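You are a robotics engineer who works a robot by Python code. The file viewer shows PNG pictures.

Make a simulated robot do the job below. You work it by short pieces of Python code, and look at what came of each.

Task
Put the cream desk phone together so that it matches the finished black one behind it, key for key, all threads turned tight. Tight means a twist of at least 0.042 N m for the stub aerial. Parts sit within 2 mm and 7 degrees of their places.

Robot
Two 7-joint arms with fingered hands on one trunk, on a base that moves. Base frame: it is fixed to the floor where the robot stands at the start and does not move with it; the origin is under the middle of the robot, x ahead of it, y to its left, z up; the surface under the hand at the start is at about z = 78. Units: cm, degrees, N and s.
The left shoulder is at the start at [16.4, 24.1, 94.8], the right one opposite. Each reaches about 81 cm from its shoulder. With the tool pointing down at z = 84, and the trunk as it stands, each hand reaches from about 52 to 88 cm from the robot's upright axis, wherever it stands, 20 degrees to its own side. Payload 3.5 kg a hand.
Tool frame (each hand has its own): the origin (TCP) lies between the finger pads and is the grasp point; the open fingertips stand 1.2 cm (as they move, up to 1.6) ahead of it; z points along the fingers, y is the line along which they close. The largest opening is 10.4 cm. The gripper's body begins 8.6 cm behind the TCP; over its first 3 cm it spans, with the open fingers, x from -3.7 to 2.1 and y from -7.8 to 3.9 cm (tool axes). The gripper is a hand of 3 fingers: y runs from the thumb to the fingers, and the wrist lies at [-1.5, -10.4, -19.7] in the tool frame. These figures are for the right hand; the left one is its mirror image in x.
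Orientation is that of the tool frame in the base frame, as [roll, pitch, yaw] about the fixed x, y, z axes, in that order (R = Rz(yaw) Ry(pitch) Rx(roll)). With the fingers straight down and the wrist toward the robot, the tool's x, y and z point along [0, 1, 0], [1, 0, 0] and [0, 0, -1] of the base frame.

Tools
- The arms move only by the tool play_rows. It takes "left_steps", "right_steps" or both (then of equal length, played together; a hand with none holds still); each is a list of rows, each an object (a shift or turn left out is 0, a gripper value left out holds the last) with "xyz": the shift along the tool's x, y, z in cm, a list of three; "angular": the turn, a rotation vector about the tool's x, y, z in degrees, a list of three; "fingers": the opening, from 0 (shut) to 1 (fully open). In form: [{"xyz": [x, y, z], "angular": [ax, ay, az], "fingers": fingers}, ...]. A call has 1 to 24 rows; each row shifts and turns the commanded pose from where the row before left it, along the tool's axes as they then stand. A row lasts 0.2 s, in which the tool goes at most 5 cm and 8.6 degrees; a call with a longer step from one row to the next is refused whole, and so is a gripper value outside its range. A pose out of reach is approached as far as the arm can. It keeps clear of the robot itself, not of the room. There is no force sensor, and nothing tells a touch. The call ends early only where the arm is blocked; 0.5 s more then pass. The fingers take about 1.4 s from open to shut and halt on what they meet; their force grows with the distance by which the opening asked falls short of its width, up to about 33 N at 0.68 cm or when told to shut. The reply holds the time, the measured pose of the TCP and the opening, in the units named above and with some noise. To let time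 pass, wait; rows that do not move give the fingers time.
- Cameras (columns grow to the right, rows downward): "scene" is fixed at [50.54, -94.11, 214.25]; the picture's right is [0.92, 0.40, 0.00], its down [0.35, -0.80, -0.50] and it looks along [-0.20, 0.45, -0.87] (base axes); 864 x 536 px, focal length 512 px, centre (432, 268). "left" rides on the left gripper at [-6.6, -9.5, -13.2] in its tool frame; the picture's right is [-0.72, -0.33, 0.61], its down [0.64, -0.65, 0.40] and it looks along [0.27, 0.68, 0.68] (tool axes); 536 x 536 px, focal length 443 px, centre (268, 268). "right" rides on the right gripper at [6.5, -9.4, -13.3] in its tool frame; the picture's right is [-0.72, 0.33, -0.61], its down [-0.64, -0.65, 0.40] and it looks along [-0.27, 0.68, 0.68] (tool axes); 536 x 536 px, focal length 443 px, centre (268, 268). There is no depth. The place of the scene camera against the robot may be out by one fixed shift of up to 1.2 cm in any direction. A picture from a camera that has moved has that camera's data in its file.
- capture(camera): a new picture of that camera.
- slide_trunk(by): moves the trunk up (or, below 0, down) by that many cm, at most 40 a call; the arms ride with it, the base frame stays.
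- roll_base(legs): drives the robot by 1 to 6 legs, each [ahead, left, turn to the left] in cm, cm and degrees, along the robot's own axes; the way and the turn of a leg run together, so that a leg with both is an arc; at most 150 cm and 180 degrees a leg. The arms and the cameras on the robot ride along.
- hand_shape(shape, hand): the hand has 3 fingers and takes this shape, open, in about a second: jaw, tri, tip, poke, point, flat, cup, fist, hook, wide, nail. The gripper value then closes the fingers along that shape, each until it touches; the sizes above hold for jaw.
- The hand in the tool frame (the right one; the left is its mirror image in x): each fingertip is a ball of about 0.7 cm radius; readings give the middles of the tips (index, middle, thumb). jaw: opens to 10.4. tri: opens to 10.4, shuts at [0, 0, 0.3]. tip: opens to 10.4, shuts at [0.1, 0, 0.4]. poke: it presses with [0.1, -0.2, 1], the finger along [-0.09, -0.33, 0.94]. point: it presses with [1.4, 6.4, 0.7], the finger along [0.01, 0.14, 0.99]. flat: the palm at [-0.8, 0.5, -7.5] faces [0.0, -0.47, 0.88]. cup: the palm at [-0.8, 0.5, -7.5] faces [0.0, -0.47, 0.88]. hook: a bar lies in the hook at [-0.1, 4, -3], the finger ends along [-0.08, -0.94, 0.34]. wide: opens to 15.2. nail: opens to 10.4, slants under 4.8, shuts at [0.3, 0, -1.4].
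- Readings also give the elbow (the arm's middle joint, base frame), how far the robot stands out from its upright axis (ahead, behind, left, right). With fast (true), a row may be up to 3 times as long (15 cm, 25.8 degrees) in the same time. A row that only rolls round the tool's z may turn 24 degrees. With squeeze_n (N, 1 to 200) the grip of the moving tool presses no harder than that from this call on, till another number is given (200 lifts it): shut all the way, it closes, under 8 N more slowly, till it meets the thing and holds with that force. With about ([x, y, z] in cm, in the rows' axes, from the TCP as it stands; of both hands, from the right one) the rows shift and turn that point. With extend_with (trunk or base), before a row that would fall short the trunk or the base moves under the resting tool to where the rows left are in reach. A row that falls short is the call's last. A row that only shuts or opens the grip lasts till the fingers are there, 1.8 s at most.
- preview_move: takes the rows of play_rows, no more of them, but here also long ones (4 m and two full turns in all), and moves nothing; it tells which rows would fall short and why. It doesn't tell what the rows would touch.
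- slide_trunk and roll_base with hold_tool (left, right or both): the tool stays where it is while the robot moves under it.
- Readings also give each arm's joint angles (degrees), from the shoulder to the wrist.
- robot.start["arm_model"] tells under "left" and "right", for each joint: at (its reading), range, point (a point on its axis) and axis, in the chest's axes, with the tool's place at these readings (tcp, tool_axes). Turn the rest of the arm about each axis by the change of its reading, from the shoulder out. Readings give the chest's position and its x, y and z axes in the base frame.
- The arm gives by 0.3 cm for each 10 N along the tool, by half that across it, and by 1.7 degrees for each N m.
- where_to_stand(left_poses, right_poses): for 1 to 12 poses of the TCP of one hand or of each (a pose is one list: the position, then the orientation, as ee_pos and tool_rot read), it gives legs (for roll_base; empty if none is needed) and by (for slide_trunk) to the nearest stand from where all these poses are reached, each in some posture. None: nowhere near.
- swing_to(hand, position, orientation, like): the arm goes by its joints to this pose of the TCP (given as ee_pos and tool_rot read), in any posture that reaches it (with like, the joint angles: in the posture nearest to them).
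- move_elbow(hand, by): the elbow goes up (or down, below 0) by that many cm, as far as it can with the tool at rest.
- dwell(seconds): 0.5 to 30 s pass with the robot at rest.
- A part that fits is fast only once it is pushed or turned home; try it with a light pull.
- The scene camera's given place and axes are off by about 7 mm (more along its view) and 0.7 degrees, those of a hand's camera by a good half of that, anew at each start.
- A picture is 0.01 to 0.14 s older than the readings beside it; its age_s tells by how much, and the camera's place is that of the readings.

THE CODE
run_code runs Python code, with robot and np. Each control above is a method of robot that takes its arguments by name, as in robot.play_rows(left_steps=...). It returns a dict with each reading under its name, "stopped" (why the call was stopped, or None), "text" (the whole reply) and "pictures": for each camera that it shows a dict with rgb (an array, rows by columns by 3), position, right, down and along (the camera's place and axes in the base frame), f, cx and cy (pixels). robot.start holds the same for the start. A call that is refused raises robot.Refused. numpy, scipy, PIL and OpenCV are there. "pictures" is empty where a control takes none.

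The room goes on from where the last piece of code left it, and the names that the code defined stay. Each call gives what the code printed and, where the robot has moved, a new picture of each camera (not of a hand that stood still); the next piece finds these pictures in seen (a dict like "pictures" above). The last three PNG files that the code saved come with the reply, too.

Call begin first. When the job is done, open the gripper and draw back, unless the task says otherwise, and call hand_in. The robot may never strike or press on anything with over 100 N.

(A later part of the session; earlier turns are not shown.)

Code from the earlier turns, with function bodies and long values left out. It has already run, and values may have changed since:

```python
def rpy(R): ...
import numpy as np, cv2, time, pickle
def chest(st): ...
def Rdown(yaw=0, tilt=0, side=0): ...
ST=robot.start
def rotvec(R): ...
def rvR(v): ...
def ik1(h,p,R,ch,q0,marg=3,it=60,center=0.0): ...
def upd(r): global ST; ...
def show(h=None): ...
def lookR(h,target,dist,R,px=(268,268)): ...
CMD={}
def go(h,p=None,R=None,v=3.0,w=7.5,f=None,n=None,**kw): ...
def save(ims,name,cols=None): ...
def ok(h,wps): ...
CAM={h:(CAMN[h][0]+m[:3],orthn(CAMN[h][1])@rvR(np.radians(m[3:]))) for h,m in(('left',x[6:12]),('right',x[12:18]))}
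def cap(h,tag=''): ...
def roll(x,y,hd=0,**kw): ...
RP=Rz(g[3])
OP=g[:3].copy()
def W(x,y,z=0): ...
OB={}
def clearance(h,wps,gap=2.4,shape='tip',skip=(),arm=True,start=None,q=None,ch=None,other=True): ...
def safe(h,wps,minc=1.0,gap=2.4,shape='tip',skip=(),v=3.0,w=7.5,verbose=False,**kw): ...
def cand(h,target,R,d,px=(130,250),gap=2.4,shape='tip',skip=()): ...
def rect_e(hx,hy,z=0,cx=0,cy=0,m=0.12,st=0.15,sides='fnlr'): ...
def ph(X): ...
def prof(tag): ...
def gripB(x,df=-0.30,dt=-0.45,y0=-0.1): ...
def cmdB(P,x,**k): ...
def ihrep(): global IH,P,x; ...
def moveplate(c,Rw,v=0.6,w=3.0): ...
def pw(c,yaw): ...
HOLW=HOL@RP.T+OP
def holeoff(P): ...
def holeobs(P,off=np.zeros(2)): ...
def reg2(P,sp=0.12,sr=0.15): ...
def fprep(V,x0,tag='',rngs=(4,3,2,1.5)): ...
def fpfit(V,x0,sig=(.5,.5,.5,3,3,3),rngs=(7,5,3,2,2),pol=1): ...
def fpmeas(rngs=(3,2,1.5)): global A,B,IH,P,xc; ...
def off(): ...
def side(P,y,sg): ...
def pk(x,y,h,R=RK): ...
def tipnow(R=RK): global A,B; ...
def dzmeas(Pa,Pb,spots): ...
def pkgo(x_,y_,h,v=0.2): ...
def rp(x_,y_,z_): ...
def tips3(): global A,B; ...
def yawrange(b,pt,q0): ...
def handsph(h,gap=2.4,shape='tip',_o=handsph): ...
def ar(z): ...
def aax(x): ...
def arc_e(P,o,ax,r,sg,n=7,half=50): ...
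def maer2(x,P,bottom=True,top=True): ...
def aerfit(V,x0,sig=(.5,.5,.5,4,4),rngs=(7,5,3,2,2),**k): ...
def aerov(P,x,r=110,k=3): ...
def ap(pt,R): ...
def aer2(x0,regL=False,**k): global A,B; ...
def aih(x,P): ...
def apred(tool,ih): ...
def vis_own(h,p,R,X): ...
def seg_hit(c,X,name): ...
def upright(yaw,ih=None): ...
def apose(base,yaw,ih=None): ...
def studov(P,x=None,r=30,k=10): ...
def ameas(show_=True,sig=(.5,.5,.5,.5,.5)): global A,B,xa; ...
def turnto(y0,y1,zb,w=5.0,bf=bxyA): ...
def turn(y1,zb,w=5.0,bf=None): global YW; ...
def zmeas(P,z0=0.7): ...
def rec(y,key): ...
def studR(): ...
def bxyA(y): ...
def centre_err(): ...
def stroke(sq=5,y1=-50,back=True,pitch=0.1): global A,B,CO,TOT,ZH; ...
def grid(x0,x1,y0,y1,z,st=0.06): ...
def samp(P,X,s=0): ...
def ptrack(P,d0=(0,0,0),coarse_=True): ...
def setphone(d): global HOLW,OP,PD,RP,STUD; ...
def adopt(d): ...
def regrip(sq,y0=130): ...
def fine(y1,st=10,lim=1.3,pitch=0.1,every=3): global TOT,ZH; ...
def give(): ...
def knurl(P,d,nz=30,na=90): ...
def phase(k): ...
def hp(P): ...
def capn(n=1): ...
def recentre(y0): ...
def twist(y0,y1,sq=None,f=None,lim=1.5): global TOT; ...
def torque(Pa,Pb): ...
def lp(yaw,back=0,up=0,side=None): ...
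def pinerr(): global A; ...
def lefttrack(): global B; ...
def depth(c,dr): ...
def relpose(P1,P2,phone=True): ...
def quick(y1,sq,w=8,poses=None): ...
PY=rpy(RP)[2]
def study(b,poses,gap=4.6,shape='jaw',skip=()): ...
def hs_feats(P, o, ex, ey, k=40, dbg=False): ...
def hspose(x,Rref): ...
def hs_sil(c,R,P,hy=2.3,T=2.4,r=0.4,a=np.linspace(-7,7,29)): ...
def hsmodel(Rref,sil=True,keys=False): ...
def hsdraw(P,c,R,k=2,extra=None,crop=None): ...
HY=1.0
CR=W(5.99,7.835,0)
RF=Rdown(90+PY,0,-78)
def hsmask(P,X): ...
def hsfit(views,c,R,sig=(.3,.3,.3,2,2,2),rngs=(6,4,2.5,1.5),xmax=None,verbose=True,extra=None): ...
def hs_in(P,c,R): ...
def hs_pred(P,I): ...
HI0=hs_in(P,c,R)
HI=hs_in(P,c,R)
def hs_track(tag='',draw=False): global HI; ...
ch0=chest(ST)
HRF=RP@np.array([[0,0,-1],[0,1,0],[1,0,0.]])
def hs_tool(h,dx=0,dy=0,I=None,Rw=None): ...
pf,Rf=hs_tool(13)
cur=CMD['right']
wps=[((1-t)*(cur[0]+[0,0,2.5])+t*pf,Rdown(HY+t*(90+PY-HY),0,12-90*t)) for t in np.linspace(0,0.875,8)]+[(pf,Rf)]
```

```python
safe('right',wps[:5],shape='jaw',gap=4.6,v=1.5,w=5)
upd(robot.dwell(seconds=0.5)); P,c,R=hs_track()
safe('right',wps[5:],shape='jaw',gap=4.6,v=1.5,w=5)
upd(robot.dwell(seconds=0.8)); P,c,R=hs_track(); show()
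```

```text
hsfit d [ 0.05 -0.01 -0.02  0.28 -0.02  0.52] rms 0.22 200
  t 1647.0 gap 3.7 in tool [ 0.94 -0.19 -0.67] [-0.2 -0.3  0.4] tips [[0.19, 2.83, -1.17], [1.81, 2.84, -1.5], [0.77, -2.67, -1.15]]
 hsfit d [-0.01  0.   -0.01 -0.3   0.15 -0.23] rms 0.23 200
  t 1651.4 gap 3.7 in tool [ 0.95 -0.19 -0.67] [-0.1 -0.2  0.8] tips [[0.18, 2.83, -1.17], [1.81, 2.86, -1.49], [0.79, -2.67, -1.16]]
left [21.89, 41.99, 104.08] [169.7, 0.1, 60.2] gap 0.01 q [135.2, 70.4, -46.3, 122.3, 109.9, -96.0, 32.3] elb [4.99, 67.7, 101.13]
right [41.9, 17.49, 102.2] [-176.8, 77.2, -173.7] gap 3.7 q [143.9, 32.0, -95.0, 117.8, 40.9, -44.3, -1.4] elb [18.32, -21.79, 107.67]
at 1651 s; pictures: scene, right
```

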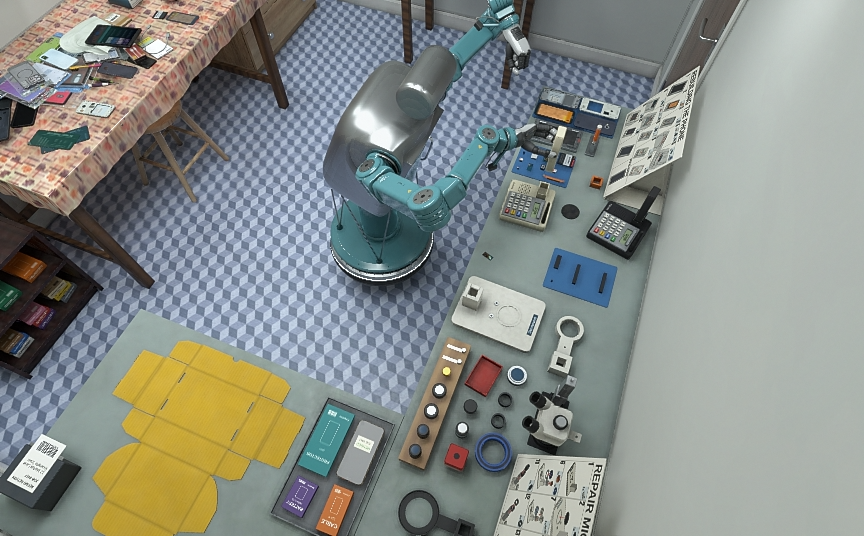

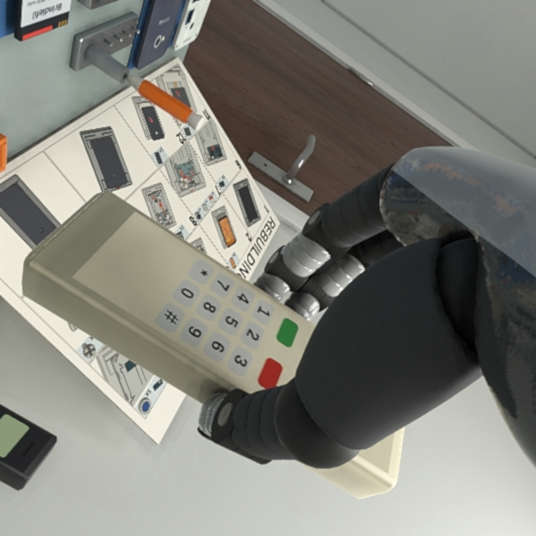

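```python
tgt=W(5.0,7.8,3.5)
ql=np.array(ST['left_joint angles']); res=[]
for yaw in (-80,-65,-50,-35,-20):
  for tilt in (0,15,30,45):
    for side in (-20,0,20):
      for d in (21,25):
        R_=Rdown(yaw,tilt,side); p_,R_,c_,az,el,cl=cand('left',tgt,R_,d,px=(410,230),gap=0.5,shape='jaw')
        if cl[0][0]<3 or el<15 or el>50: continue
        e,q=ik1('left',p_,R_,ch0,ql,marg=4,it=150)
        if np.max(e)>0.1: continue
        dd=np.linalg.norm((p_-CR)[:2])
        res.append((yaw,tilt,side,d,p_.round(1).tolist(),round(az),round(el),cl[0][:2],round(dd,1),np.round(q).astype(int).tolist()))
for r in res: print(r)
```

```text
(-80, 15, 0, 21, [47.0, 22.3, 87.2], -82, 39, (4.45, 'cradle'), np.float64(7.1), [109, 24, -61, 63, 109, -73, -43])
(-80, 15, 0, 25, [46.5, 25.4, 89.7], -82, 39, (5.22, 'otherarm'), np.float64(9.3), [111, 27, -60, 64, 111, -77, -44])
(-80, 30, 20, 21, [45.1, 23.6, 87.9], -64, 22, (4.72, 'cradle'), np.float64(7.0), [99, 44, -61, 97, 101, -42, -38])
(-80, 30, 20, 25, [43.5, 27.0, 89.3], -64, 22, (6.4, 'otherarm'), np.float64(9.8), [99, 49, -58, 101, 105, -45, -40])
(-65, 0, -20, 21, [46.6, 23.3, 85.6], -92, 49, (3.66, 'cradle'), np.float64(7.5), [115, 15, -66, 43, 109, -87, -28])
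(-65, 0, -20, 25, [46.6, 26.0, 88.6], -92, 49, (6.89, 'cradle'), np.float64(9.8), [118, 16, -65, 39, 110, -91, -30])
(-65, 15, 0, 21, [45.5, 23.7, 87.2], -67, 39, (4.27, 'cradle'), np.float64(7.3), [108, 34, -63, 84, 98, -63, -19])
(-65, 15, 0, 25, [44.2, 26.6, 89.7], -67, 39, (4.9, 'otherarm'), np.float64(9.5), [109, 38, -61, 86, 101, -67, -19])
(-65, 30, 0, 21, [45.3, 24.2, 86.1], -66, 24, (3.92, 'cradle'), np.float64(7.6), [98, 42, -60, 92, 105, -46, -27])
(-65, 30, 0, 25, [43.8, 27.5, 87.6], -66, 24, (7.1, 'cradle'), np.float64(10.4), [98, 48, -58, 95, 109, -49, -29])
(-65, 30, 20, 21, [43.3, 24.4, 87.9], -49, 22, (4.73, 'otherarm'), np.float64(7.3), [101, 49, -65, 114, 68, -40, 3])
(-65, 30, 20, 25, [40.9, 27.3, 89.3], -49, 22, (5.89, 'otherarm'), np.float64(10.0), [101, 56, -63, 119, 73, -41, 1])
(-50, 0, -20, 21, [44.8, 24.5, 85.6], -77, 49, (3.67, 'cradle'), np.float64(7.7), [111, 28, -66, 70, 103, -76, -3])
(-50, 0, -20, 25, [44.1, 27.1, 88.6], -77, 49, (7.14, 'cradle'), np.float64(10.0), [114, 31, -64, 70, 105, -80, -3])
(-50, 15, -20, 21, [44.7, 24.6, 84.8], -71, 35, (3.53, 'cradle'), np.float64(7.8), [103, 37, -63, 82, 105, -60, -8])
(-50, 15, -20, 25, [43.6, 27.7, 87.0], -71, 35, (6.03, 'driver'), np.float64(10.6), [104, 42, -61, 85, 108, -63, -9])
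(-50, 15, 0, 21, [43.7, 24.6, 87.2], -52, 39, (4.46, 'cradle'), np.float64(7.5), [108, 41, -66, 100, 82, -60, 9])
(-50, 15, 0, 25, [41.7, 27.1, 89.7], -52, 39, (4.6, 'otherarm'), np.float64(9.8), [110, 45, -63, 104, 86, -63, 8])
(-50, 30, -20, 21, [44.8, 24.6, 83.9], -69, 21, (3.4, 'cradle'), np.float64(7.8), [93, 43, -59, 90, 111, -45, -20])
(-50, 30, -20, 25, [43.3, 28.1, 85.3], -69, 21, (5.62, 'driver'), np.float64(10.9), [93, 49, -57, 93, 116, -47, -22])
(-50, 30, 0, 21, [43.3, 25.0, 86.1], -51, 24, (4.23, 'cradle'), np.float64(7.9), [100, 50, -65, 110, 76, -39, 11])
(-50, 30, 0, 25, [41.0, 27.9, 87.6], -51, 24, (7.56, 'cradle'), np.float64(10.7), [100, 56, -63, 115, 81, -40, 9])
(-50, 30, 20, 21, [41.4, 24.8, 87.9], -34, 22, (4.42, 'otherarm'), np.float64(7.5), [103, 48, -68, 126, 41, -55, 35])
(-50, 30, 20, 25, [38.3, 26.9, 89.3], -34, 22, (5.44, 'otherarm'), np.float64(10.3), [104, 55, -66, 133, 45, -57, 35])
(-35, 0, -20, 21, [42.8, 25.2, 85.6], -62, 49, (4.11, 'cradle'), np.float64(8.0), [110, 37, -67, 89, 93, -70, 22])
(-35, 0, -20, 25, [41.5, 27.6, 88.6], -62, 49, (7.48, 'otherarm'), np.float64(10.3), [113, 40, -65, 91, 96, -73, 22])
(-35, 15, -20, 21, [42.7, 25.3, 84.8], -56, 35, (4.0, 'cradle'), np.float64(8.1), [103, 46, -66, 101, 87, -52, 22])
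(-35, 15, -20, 25, [40.8, 28.0, 87.0], -56, 35, (7.4, 'cradle'), np.float64(10.8), [104, 51, -63, 105, 91, -54, 21])
(-35, 15, 0, 21, [41.7, 25.0, 87.2], -37, 39, (4.53, 'otherarm'), np.float64(7.8), [111, 43, -69, 112, 66, -65, 36])
(-35, 15, 0, 25, [39.1, 26.9, 89.7], -37, 39, (3.98, 'otherarm'), np.float64(10.1), [113, 47, -66, 117, 70, -68, 37])
(-35, 30, -20, 21, [42.7, 25.3, 83.9], -54, 21, (3.87, 'cradle'), np.float64(8.0), [95, 53, -66, 109, 80, -32, 20])
(-35, 30, -20, 25, [40.4, 28.3, 85.3], -54, 21, (5.79, 'table'), np.float64(11.1), [94, 60, -64, 114, 86, -32, 17])
(-35, 30, 0, 21, [41.2, 25.3, 86.1], -36, 24, (4.71, 'cradle'), np.float64(8.1), [101, 51, -68, 124, 46, -51, 46])
(-35, 30, 0, 25, [38.2, 27.5, 87.6], -36, 24, (7.43, 'otherarm'), np.float64(10.9), [102, 58, -66, 130, 50, -52, 47])
(-35, 30, 20, 21, [39.4, 24.6, 87.9], -19, 22, (4.25, 'otherarm'), np.float64(7.8), [110, 42, -75, 133, 30, -78, 55])
(-35, 30, 20, 25, [35.9, 25.8, 89.3], -19, 22, (4.53, 'otherarm'), np.float64(10.5), [113, 45, -74, 140, 34, -82, 57])
(-20, 0, -20, 21, [40.7, 25.4, 85.6], -47, 49, (4.55, 'cradle'), np.float64(8.3), [111, 42, -69, 104, 81, -69, 48])
(-20, 0, -20, 25, [38.8, 27.3, 88.6], -47, 49, (7.13, 'otherarm'), np.float64(10.5), [114, 46, -67, 107, 85, -72, 48])
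(-20, 15, -20, 21, [40.5, 25.5, 84.8], -41, 35, (4.44, 'cradle'), np.float64(8.3), [104, 50, -69, 116, 65, -56, 54])
(-20, 15, -20, 25, [38.0, 27.6, 87.0], -41, 35, (7.4, 'cradle'), np.float64(11.1), [106, 55, -67, 122, 70, -57, 54])
(-20, 15, 0, 21, [39.6, 24.9, 87.2], -22, 39, (4.16, 'otherarm'), np.float64(8.0), [115, 40, -73, 121, 55, -78, 60])
(-20, 15, 0, 25, [36.7, 26.0, 89.7], -22, 39, (3.61, 'otherarm'), np.float64(10.3), [119, 44, -71, 126, 60, -81, 62])
(-20, 30, -20, 21, [40.6, 25.4, 83.9], -39, 21, (4.33, 'cradle'), np.float64(8.3), [94, 55, -67, 125, 41, -43, 63])
(-20, 30, -20, 25, [37.6, 27.7, 85.3], -39, 21, (5.79, 'table'), np.float64(11.4), [94, 62, -66, 131, 45, -43, 64])
(-20, 30, 0, 21, [39.1, 25.1, 86.1], -21, 24, (4.79, 'cradle'), np.float64(8.4), [105, 46, -73, 133, 31, -73, 69])
(-20, 30, 20, 21, [37.5, 23.9, 87.9], -4, 22, (3.99, 'otherarm'), np.float64(8.0), [118, 31, -84, 133, 28, -100, 72])
(-20, 30, 20, 25, [33.8, 24.2, 89.3], -4, 22, (3.67, 'otherarm'), np.float64(10.7), [124, 30, -84, 140, 35, -106, 77])
at 1651 s; pictures: none, as the robot has not moved
```

```python
RLo=Rdown(-50,24,-20); pLo,RLo=lookR('left',W(5.0,7.8,3.5),25,RLo,(420,220)); print(pLo.round(1),(pLo+RLo@CAM['left'][0]).round(1))
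curL=CMD['left']
wl=[(np.array([38,33,101.]),Rdown(-42,18,-12)),(pLo+[-1,1,5],RLo),(pLo,RLo)]
print(ok('left',wl)); print(clearance('left',wl,gap=0.5,shape='jaw'))
safe('left',wl,gap=0.5,shape='jaw',minc=2.5)
upd(robot.dwell(seconds=0.6)); PL=cap('left','hsL0'); print(reg2(PL)); show()
def cradle_pts():
    o=[]
    for hx,hy,z in((1.24,2.335,2.4),(1.55,2.65,2.6)):
        o.append(rect_e(hx,hy,z,5.99,7.835,m=0.05,st=(4,7))[0]@RP.T+OP)
    return np.vstack(o)
c,R=hs_pred(P,HI)
save([hsdraw(PL,c,R,k=2,extra=np.vstack([cradle_pts(),HOLW]))],'a.png',1)
```

```text
[44.  28.3 85.7] [33.6 38.9 95.7]
(True, 'every row is in reach\nleft fingertips at the last pose, as now bent (base frame): [[43.3, 31.4, 90.6], [44.5, 32.2, 90.0], [43.6, 27.0, 88.7]]')
[(4.93, 'driver', 29), (6.3, 'table', 0), (7.09, 'cradle', 10), (7.78, 'phone', 10)]
(12, [0.01, -0.11, 0.05, -0.02, -0.01, -0.06], 0.06)
left [43.97, 28.24, 85.65] [154.8, 18.3, 31.5] gap 0.01 q [94.3, 44.4, -53.7, 88.4, 108.8, -56.5, -15.4] elb [16.68, 59.71, 88.71]
right [41.89, 17.49, 102.2] [-176.8, 77.2, -173.7] gap 3.7 q [143.4, 32.0, -95.1, 117.8, 40.4, -44.3, -1.2] elb [18.46, -21.51, 107.67]
at 1655 s; pictures: scene, left, a.png
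```

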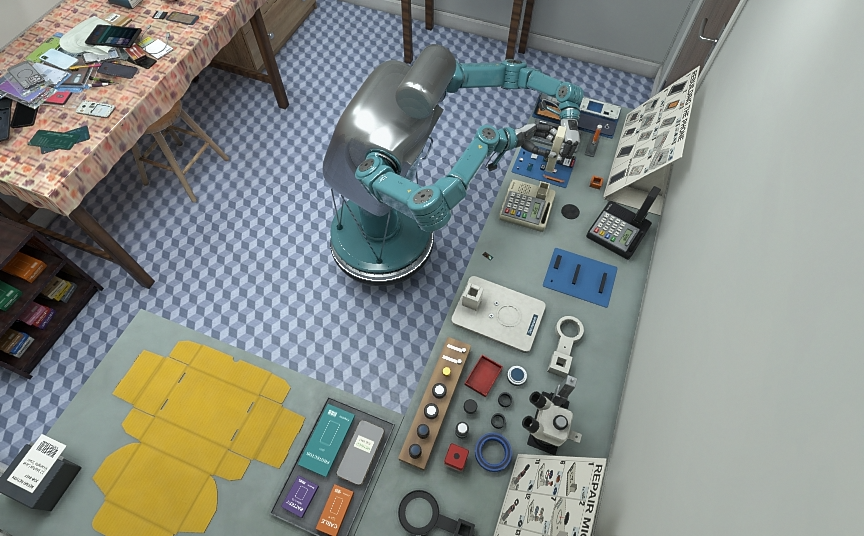

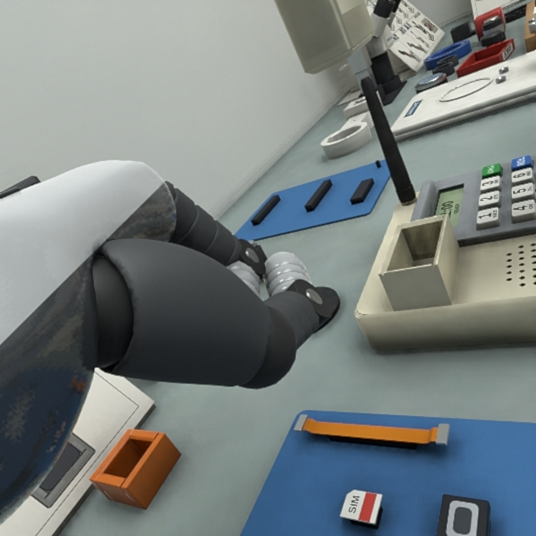

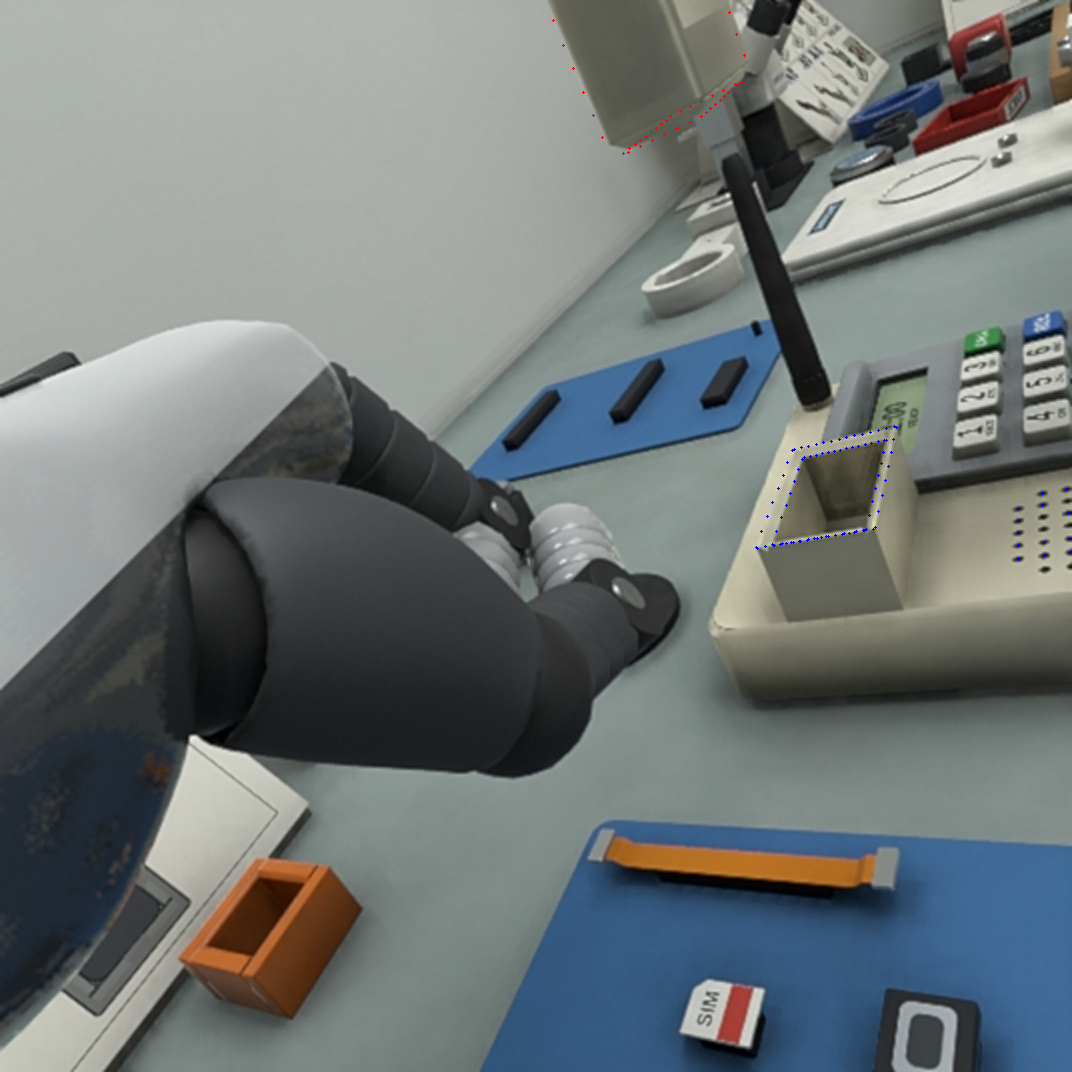

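```python
print(clearance('right',[hs_tool(0)],gap=6.5,shape='jaw',skip=()))
safe('right',[hs_tool(6),hs_tool(4)+(0.8,)],shape='jaw',gap=4.6,v=1.5)
upd(robot.dwell(seconds=0.8)); P,c,R=hs_track('hsR1'); PL=cap('left','hsL1'); print(reg2(PL)); show()
print('foot',ph(c+R@[-7.5,0,-1.2]).round(2),np.degrees(rotvec(RP.T@R@HRF.T@RP)).round(2))
EX=np.vstack([cradle_pts(),HOLW])
save([hsdraw(P,c,R,k=3,extra=EX,crop=(0,280,60,400)),hsdraw(PL,c,R,k=3,extra=EX,crop=(256,536,0,340))],'a.png',2)
```

```text
[(4.48, 'cradle', 17), (4.5, 'phone', 54), (4.61, 'fplate', 54), (5.03, 'keys', 54)]
 hsfit d [ 0.01 -0.    0.02  0.44 -0.08 -0.05] rms 0.22 202
  t 1658.9 gap 3.7 in tool [ 0.93 -0.19 -0.67] [ 0.1 -0.2  0.3] tips [[0.18, 2.84, -1.16], [1.81, 2.85, -1.48], [0.75, -2.67, -1.16]]
(12, [0.04, -0.11, 0.05, 0.04, 0.02, -0.12], 0.07)
left [43.94, 28.23, 85.66] [154.8, 18.3, 31.5] gap 0.01 q [94.6, 44.6, -54.0, 88.5, 109.0, -56.3, -15.2] elb [16.57, 59.75, 88.68]
right [41.77, 17.27, 93.48] [-176.8, 77.3, -173.7] gap 3.7 q [130.5, 32.8, -97.7, 123.9, 20.8, -48.6, 6.4] elb [20.62, -21.77, 102.08]
foot [6.05 7.67 4.17] [-0.36  0.22 -0.04]
at 1659 s; pictures: scene, right, a.png
```

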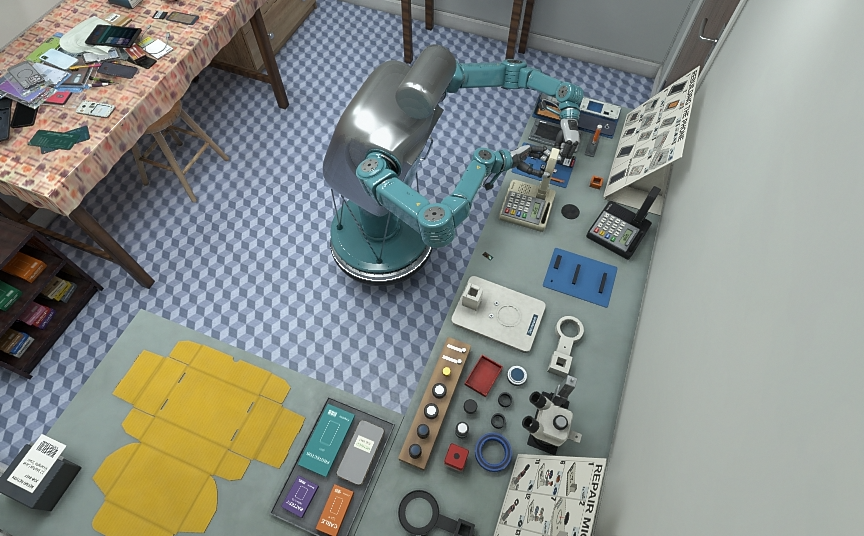

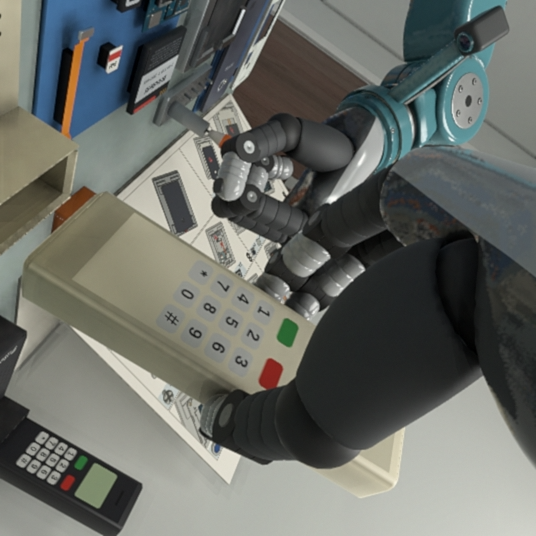

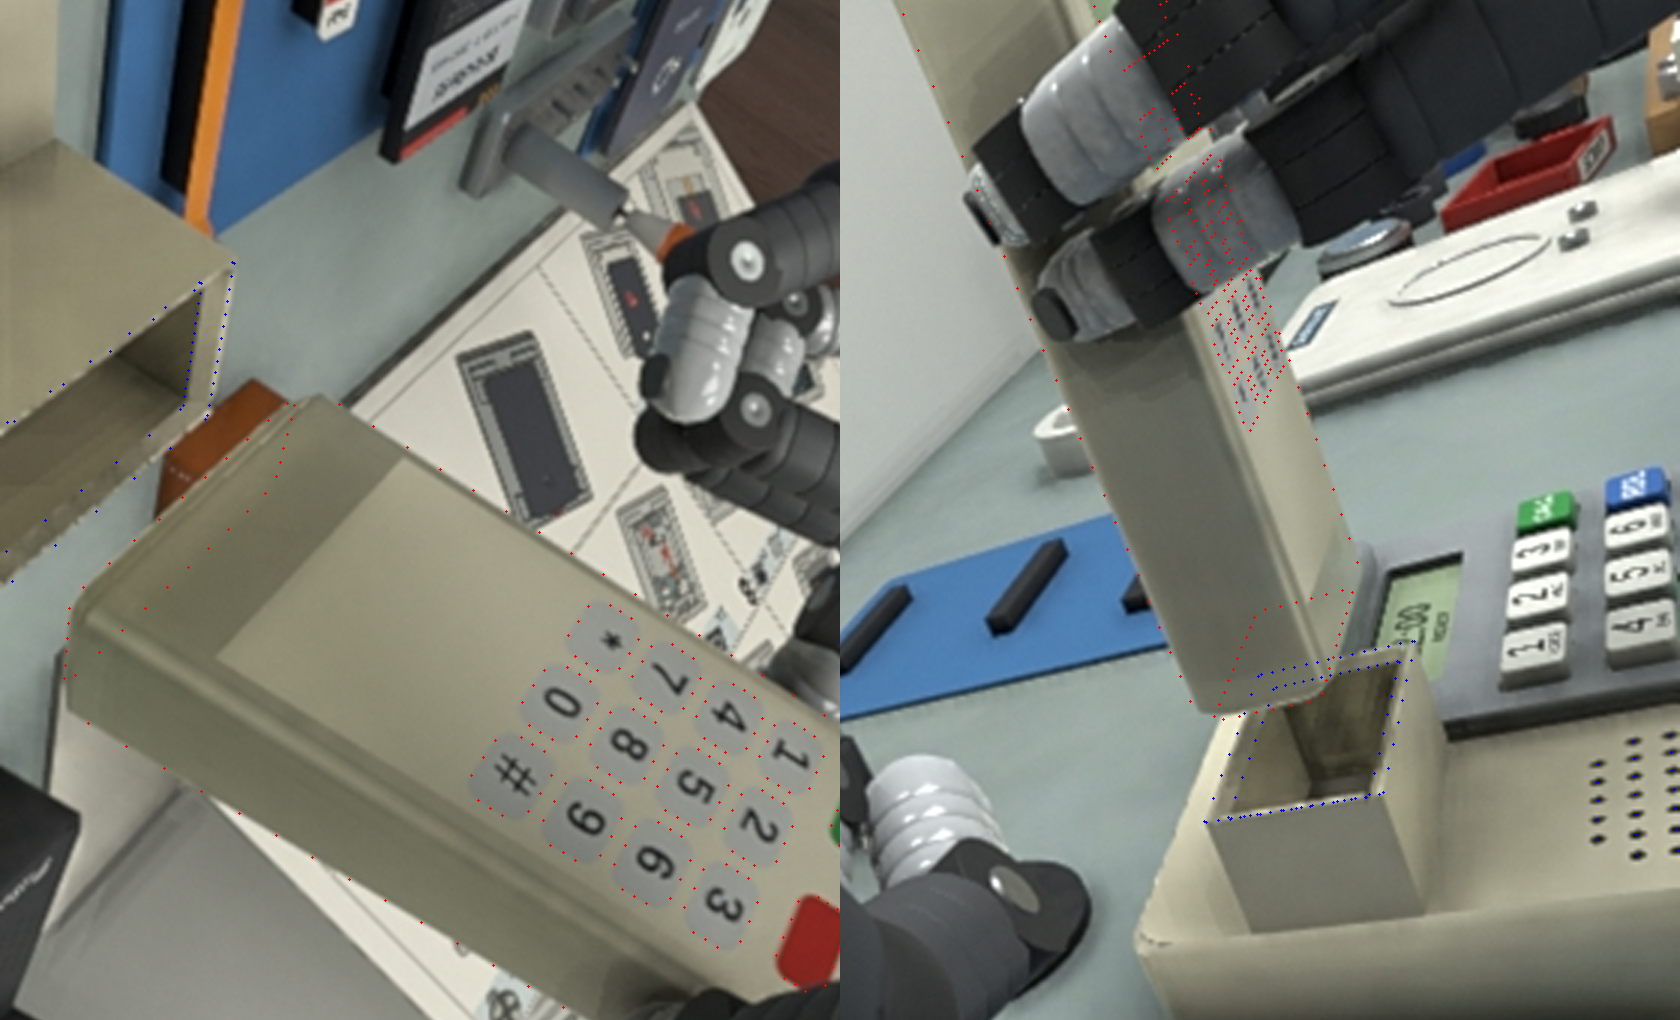

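```python
def hs_foot(c,R): return ph(c+R@[-7.5,0,-1.2]),np.degrees(rotvec(RP.T@R@HRF.T@RP))
def hs_move(c,R,h,gain=1.0,rg=1.0,v=0.4,dx=0,dy=0):
    cur=CMD['right']; f0=c+R@[-7.5,0,-1.2]; f1=W(5.99+dx,7.835+dy,h); d=f1-f0; d[:2]*=gain
    dR=rvR(rg*rotvec(HRF@R.T)); p1=f0+dR@(cur[0]-f0)+d
    go('right',p1,dR@cur[1],v=v,w=2)
def lmask(P,X):
    if P['cam']=='right': return np.ones(len(X),bool)
    z=(X-OP)[:,2]; return (z<ZF+6.3)&(z>3.2)
def hs_meas(tag=''):
    global ZF
    P,c,R=hs_track(tag); PL=cap('left',tag+'L'); rr=reg2(PL); f,a=hs_foot(c,R); ZF=f[2]
    print('  right only: foot',f.round(2),a.round(2),' left reg',rr)
    c2,R2=hsfit([P,PL],c,R,extra=lmask,rngs=(4,2.5,1.5),verbose=False); f,a=hs_foot(c2,R2); print('  both: foot',f.round(2),a.round(2))
    return P,PL,c2,R2
hs_move(c,R,3.0)
upd(robot.dwell(seconds=0.8)); P,PL,c,R=hs_meas('hs3')
save([hsdraw(P,c,R,k=6,extra=EX,crop=(0,150,100,320)),hsdraw(PL,c,R,k=6,extra=EX,crop=(340,490,110,330))],'a.png',2)
```

```text
hsfit d [ 0.01  0.    0.    0.02 -0.   -0.02] rms 0.26 200
  t 1661.2 gap 3.7 in tool [ 0.92 -0.19 -0.66] [ 0.1 -0.3  0.3] tips [[0.18, 2.83, -1.15], [1.81, 2.84, -1.47], [0.75, -2.67, -1.15]]
  right only: foot [6.13 7.76 2.89] [-0.27 -0.24 -0.04]  left reg (12, [0.04, -0.11, 0.04, 0.04, 0.02, -0.13], 0.06)
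  both: foot [6.05 7.72 2.88] [-0.47  0.16 -0.1 ]
at 1661 s; pictures: scene, right, a.png
```

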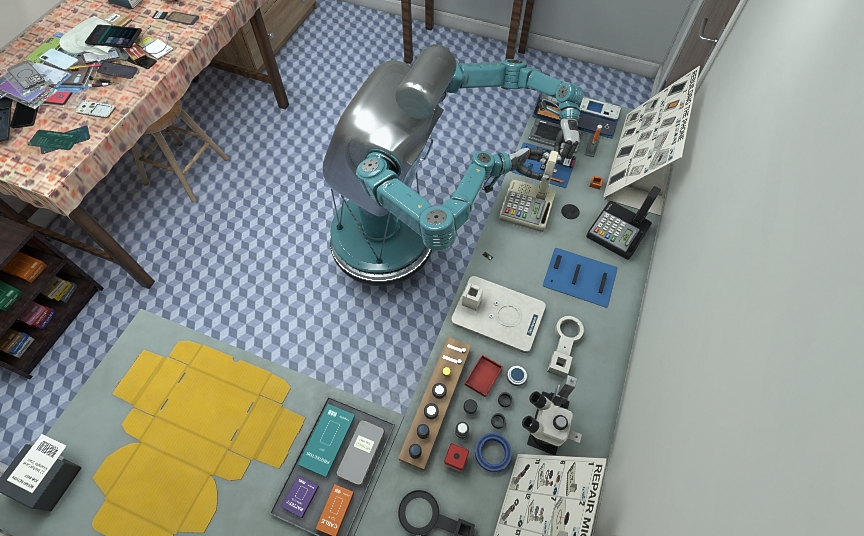

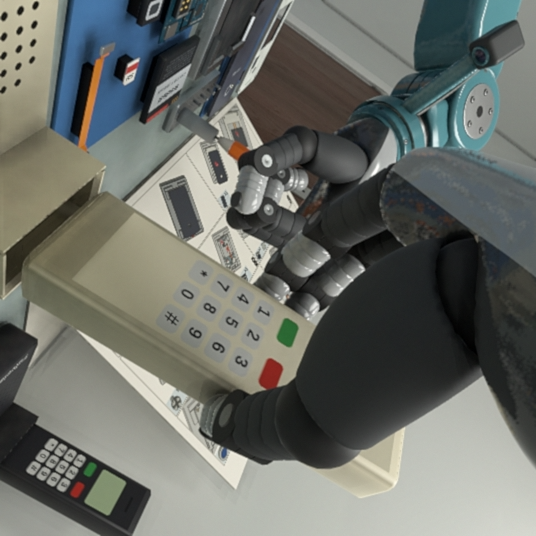

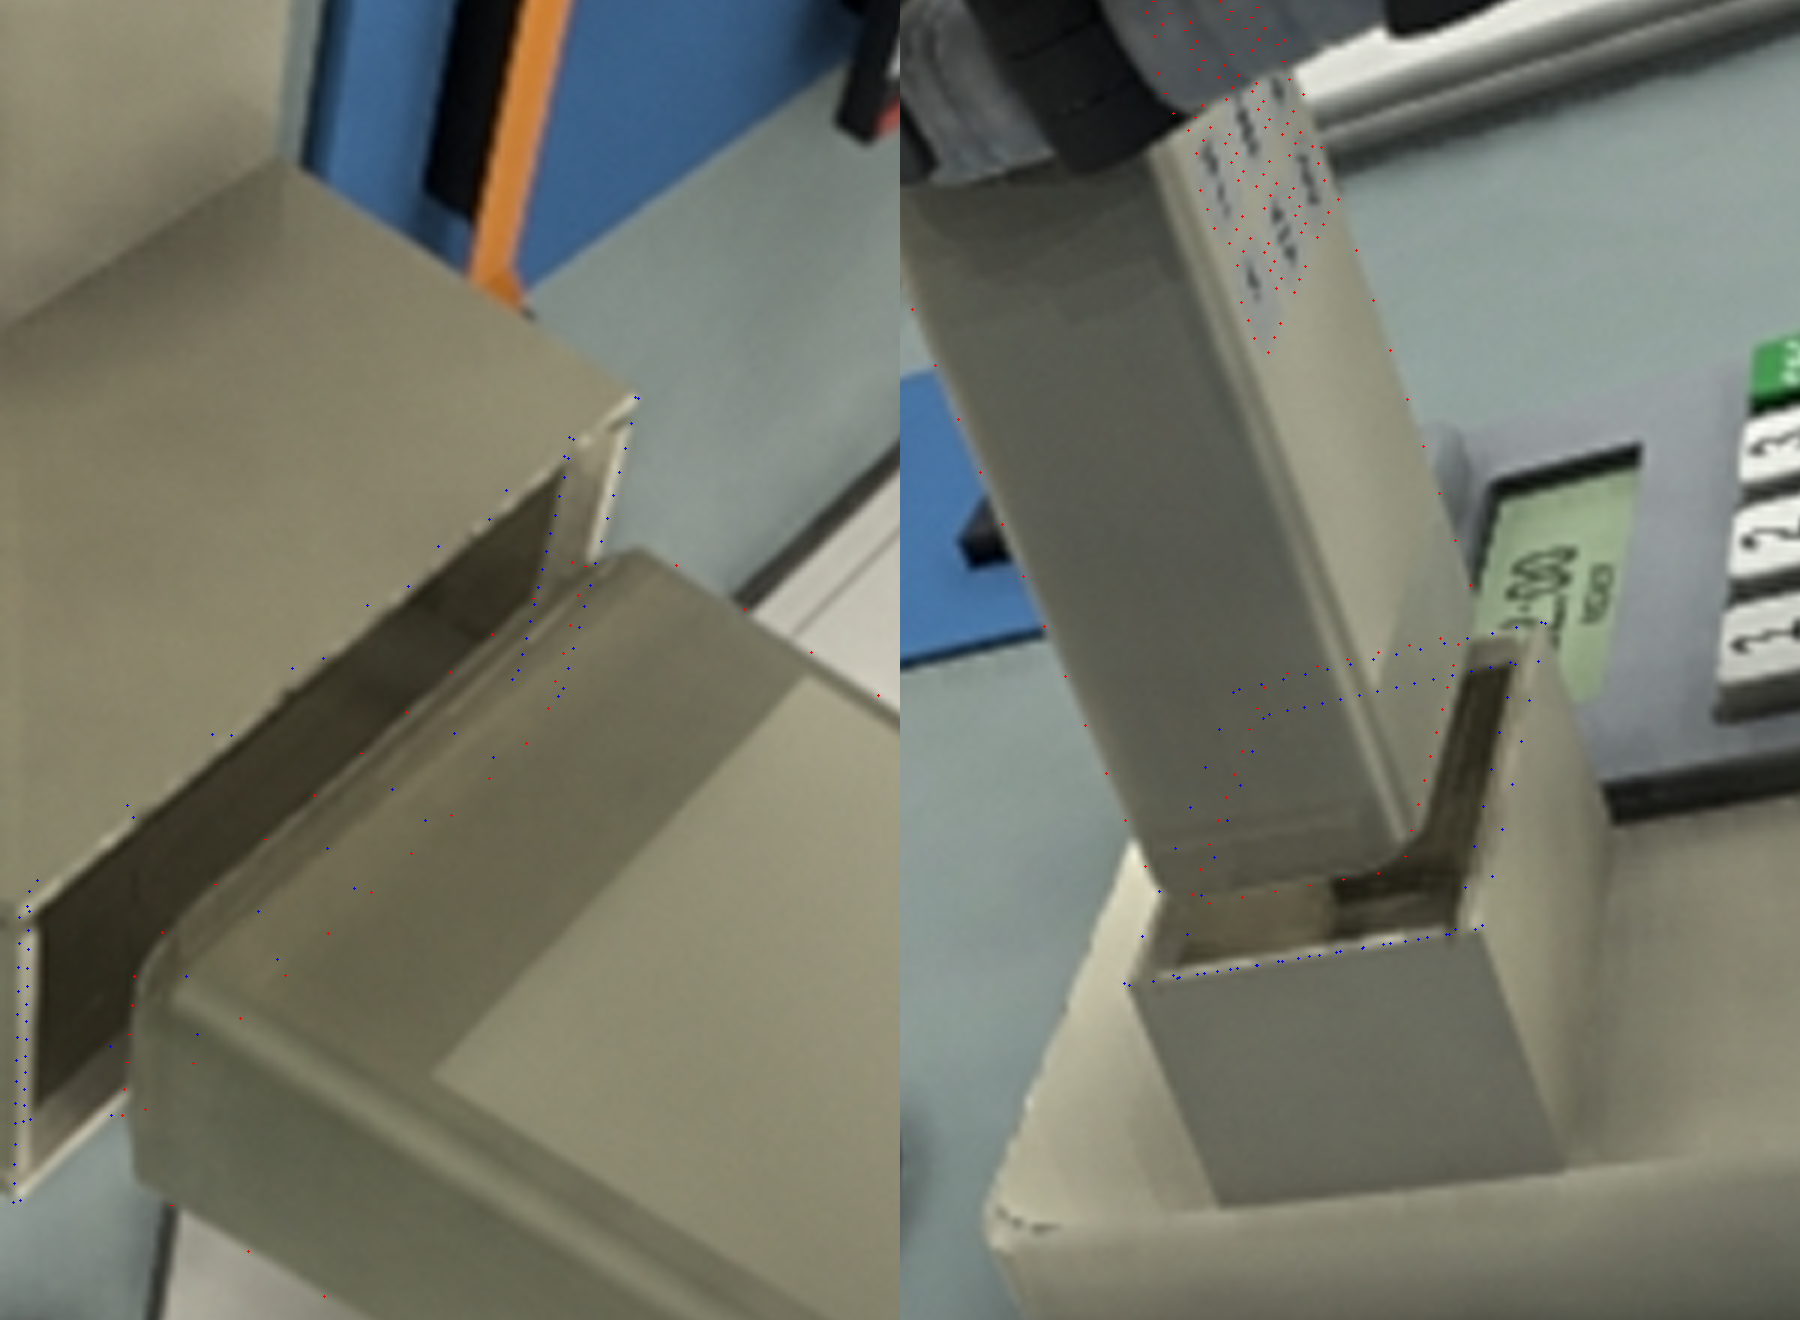

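```python
def hs_meas(tag=''):
    global ZF,HI
    P=cap('right',tag)
    try: r1=reg2(P)
    except Exception as e: r1=str(e)
    c,R=hs_pred(P,HI); 
    f,a=hs_foot(c,R); ZF=f[2]
    vis=lambda Q,X:(X-OP)[:,2]>3.0 if Q['cam']=='right' else lmask(Q,X)
    c,R=hsfit([P],c,R,sig=(.3,.3,.3,3,3,3),extra=vis,verbose=False); HI=hs_in(P,c,R)
    PL=cap('left',tag+'L'); rr=reg2(PL); f,a=hs_foot(c,R); ZF=f[2]
    print('t',ST['t'],'gap',ST['right_finger_gap'],'in tool',HI[0].round(2),np.degrees(rotvec(HI[1]@HI0[1].T)).round(1),'tool-cmd',(P['tool'][0]-CMD['right'][0]).round(2))
    print('  regs',r1,rr)
    c2,R2=hsfit([P,PL],c,R,extra=vis,rngs=(4,2.5,1.5),verbose=False); f2,a2=hs_foot(c2,R2); print('  foot R',f.round(2),a.round(2),' both',f2.round(2),a2.round(2))
    return P,PL,c2,R2
P,PL,c,R=hs_meas('hs3b')
hs_move(c,R,2.8,v=0.2); upd(robot.dwell(seconds=0.6)); P,PL,c,R=hs_meas('hs2.8')
hs_move(c,R,2.0,gain=0.8,rg=0.5,v=0.2); upd(robot.dwell(seconds=0.6)); P,PL,c,R=hs_meas('hs2.0')
save([hsdraw(P,c,R,k=6,extra=EX,crop=(0,150,100,320)),hsdraw(PL,c,R,k=6,extra=EX,crop=(340,490,110,330))],'a.png',2)
```

```text
t 1661.2 gap 3.7 in tool [ 0.93 -0.19 -0.67] [ 0.  -0.3  0.3] tool-cmd [ 0.19 -0.17  0.05]
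  regs (7, [-0.01, -0.0, 0.04, -0.01, 0.08, -0.09], 0.04) (12, [0.04, -0.11, 0.04, 0.03, 0.02, -0.13], 0.06)
  foot R [6.12 7.73 2.91] [-0.25 -0.24 -0.08]  both [6.06 7.69 2.9 ] [-0.44  0.13 -0.12]
t 1662.2 gap 3.7 in tool [ 0.96 -0.18 -0.66] [ 0.  -0.2  1. ] tool-cmd [ 0.16 -0.19  0.02]
  regs (9, [-0.0, 0.04, 0.01, -0.02, 0.07, -0.08], 0.03) (12, [0.04, -0.11, 0.05, 0.04, 0.02, -0.12], 0.06)
  foot R [5.96 7.96 2.74] [ 0.92  0.06 -0.23]  both [5.89 7.92 2.73] [ 0.76  0.4  -0.24]
t 1664.0 gap 3.7 in tool [ 0.96 -0.18 -0.68] [0.  0.2 1. ] tool-cmd [ 0.18 -0.19  0.04]
  regs (21, [0.0, 0.04, 0.08, -0.0, 0.07, -0.25], 0.05) (12, [0.04, -0.11, 0.04, 0.03, 0.02, -0.12], 0.07)
  foot R [6.06 7.9  2.03] [ 0.63 -0.22 -0.33]  both [6.01 7.87 2.02] [ 0.47  0.08 -0.3 ]
at 1664 s; pictures: scene, right, a.png
```

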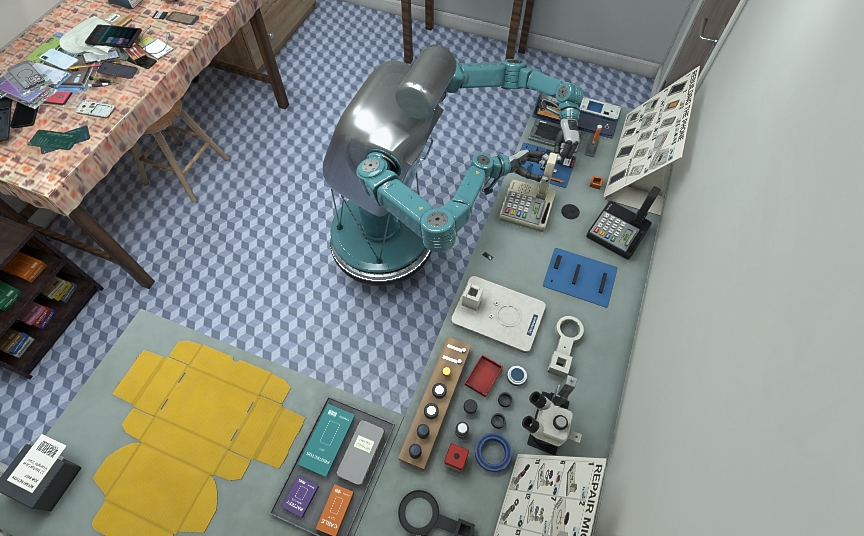

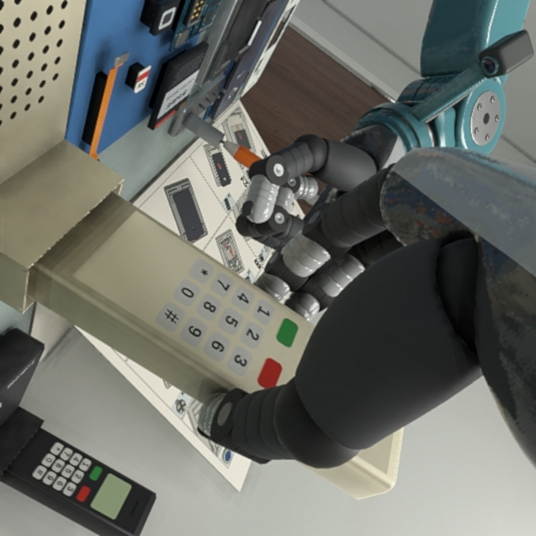

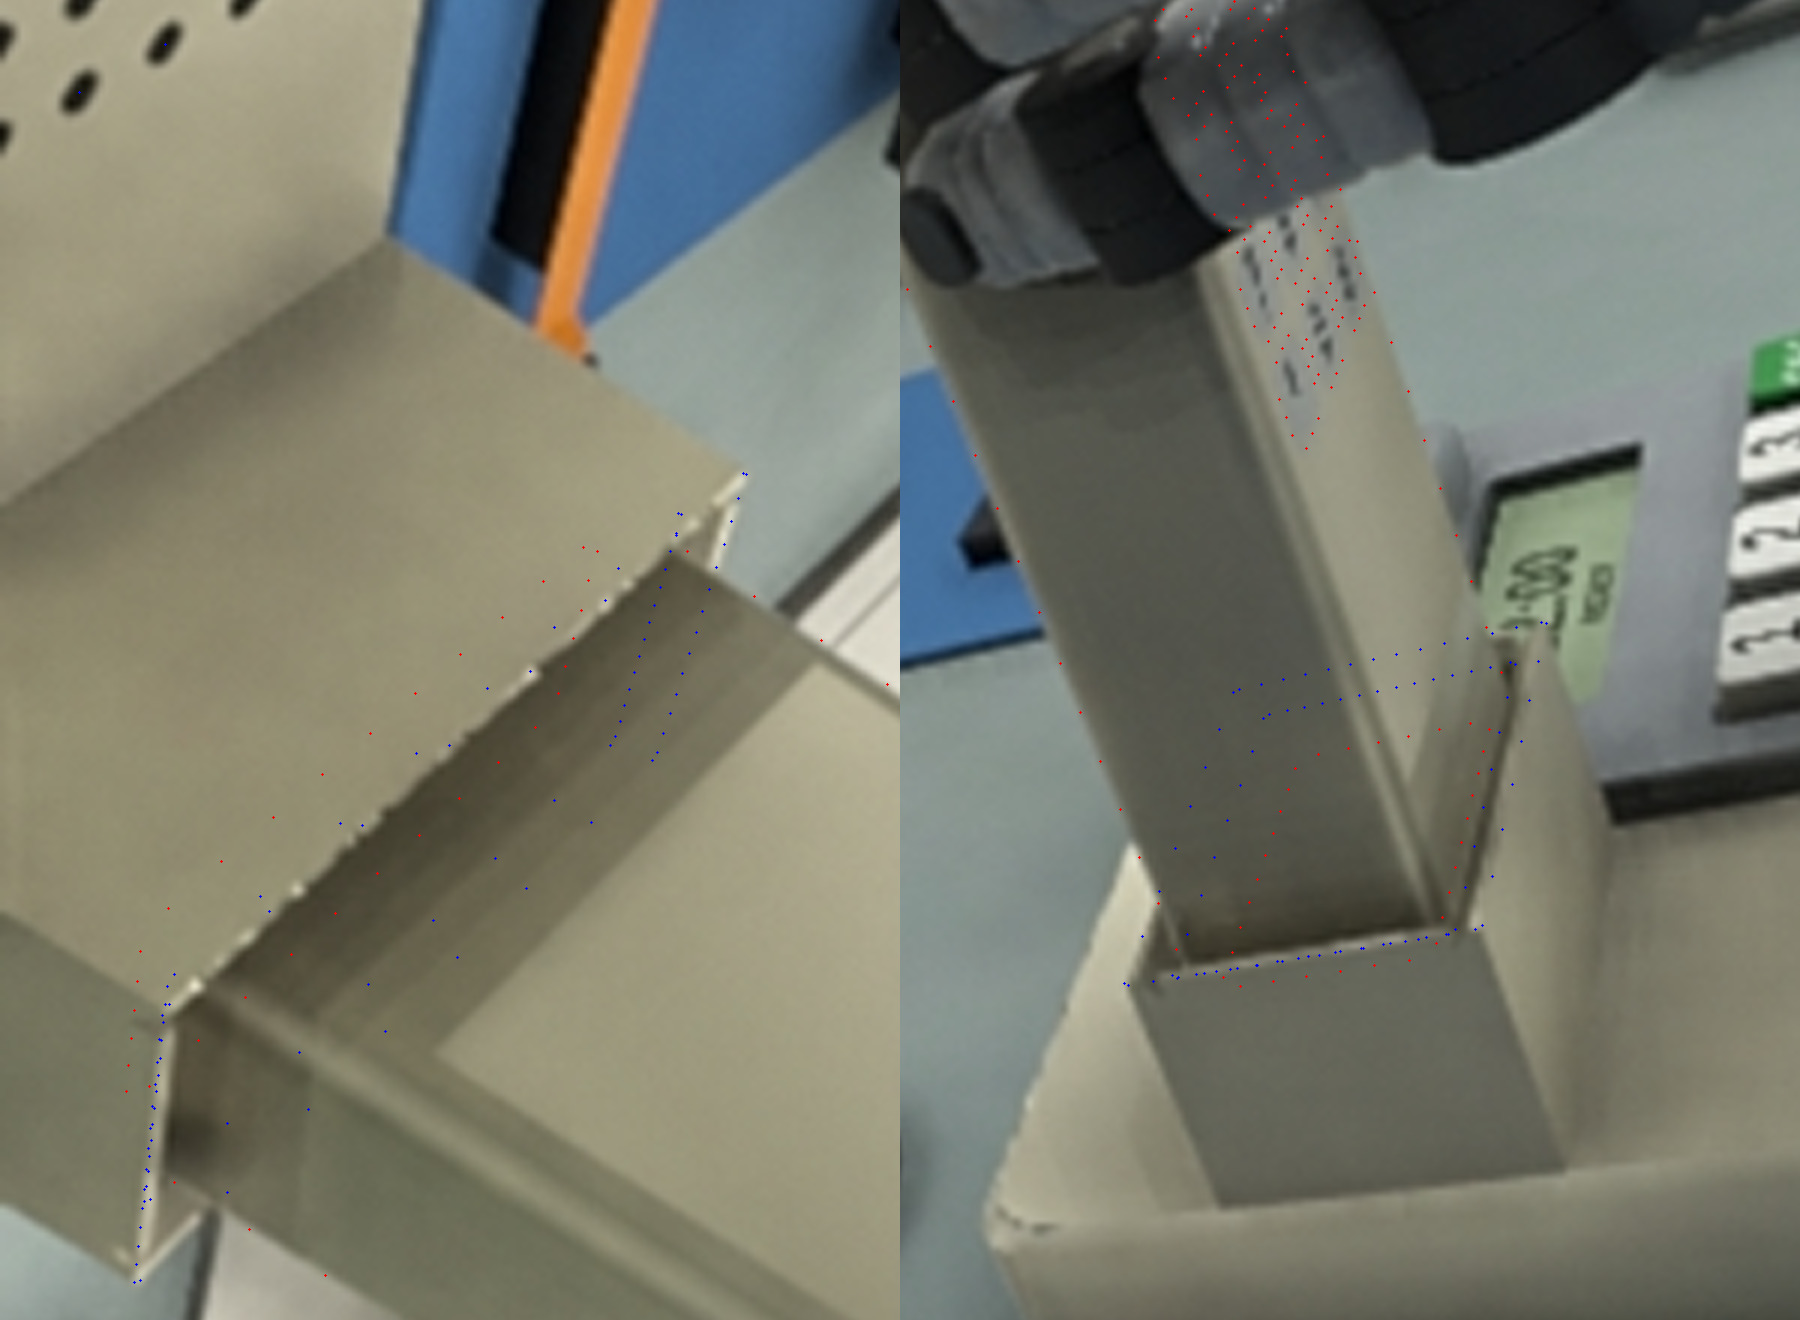

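```python
for h in (1.2,0.6):
    hs_move(c,R,h,gain=0.5,rg=0.3,v=0.2); upd(robot.dwell(seconds=0.6)); P,PL,c,R=hs_meas('hs%.1f'%h)
    if hs_foot(c,R)[0][2]>h+0.2: print('held up'); break
save([hsdraw(P,c,R,k=3,extra=EX,crop=(0,280,60,400)),hsdraw(PL,c,R,k=3,extra=EX,crop=(256,536,0,340))],'a.png',2)
```

```text
t 1666.1 gap 3.7 in tool [ 0.94 -0.19 -0.67] [ 0.  -0.2  0.5] tool-cmd [ 0.14 -0.13  0.04]
  regs (32, [0.01, -0.04, -0.0, -0.02, 0.05, -0.23], 0.04) (12, [0.04, -0.12, 0.04, 0.03, 0.02, -0.12], 0.06)
  foot R [6.07 7.89 1.23] [ 0.12 -0.61 -0.24]  both [6.01 7.85 1.22] [-0.07 -0.21 -0.32]
t 1668.0 gap 3.7 in tool [ 0.94 -0.19 -0.67] [ 0.1 -0.1  0.5] tool-cmd [ 0.1  -0.17  0.05]
  regs (45, [0.03, -0.06, 0.01, 0.02, 0.02, -0.25], 0.04) (12, [0.04, -0.11, 0.04, 0.03, 0.02, -0.12], 0.07)
  foot R [6.01 7.83 0.61] [ 0.1  -0.53 -0.28]  both [5.98 7.81 0.61] [ 0.03 -0.39 -0.39]
at 1668 s; pictures: scene, right, a.png
```

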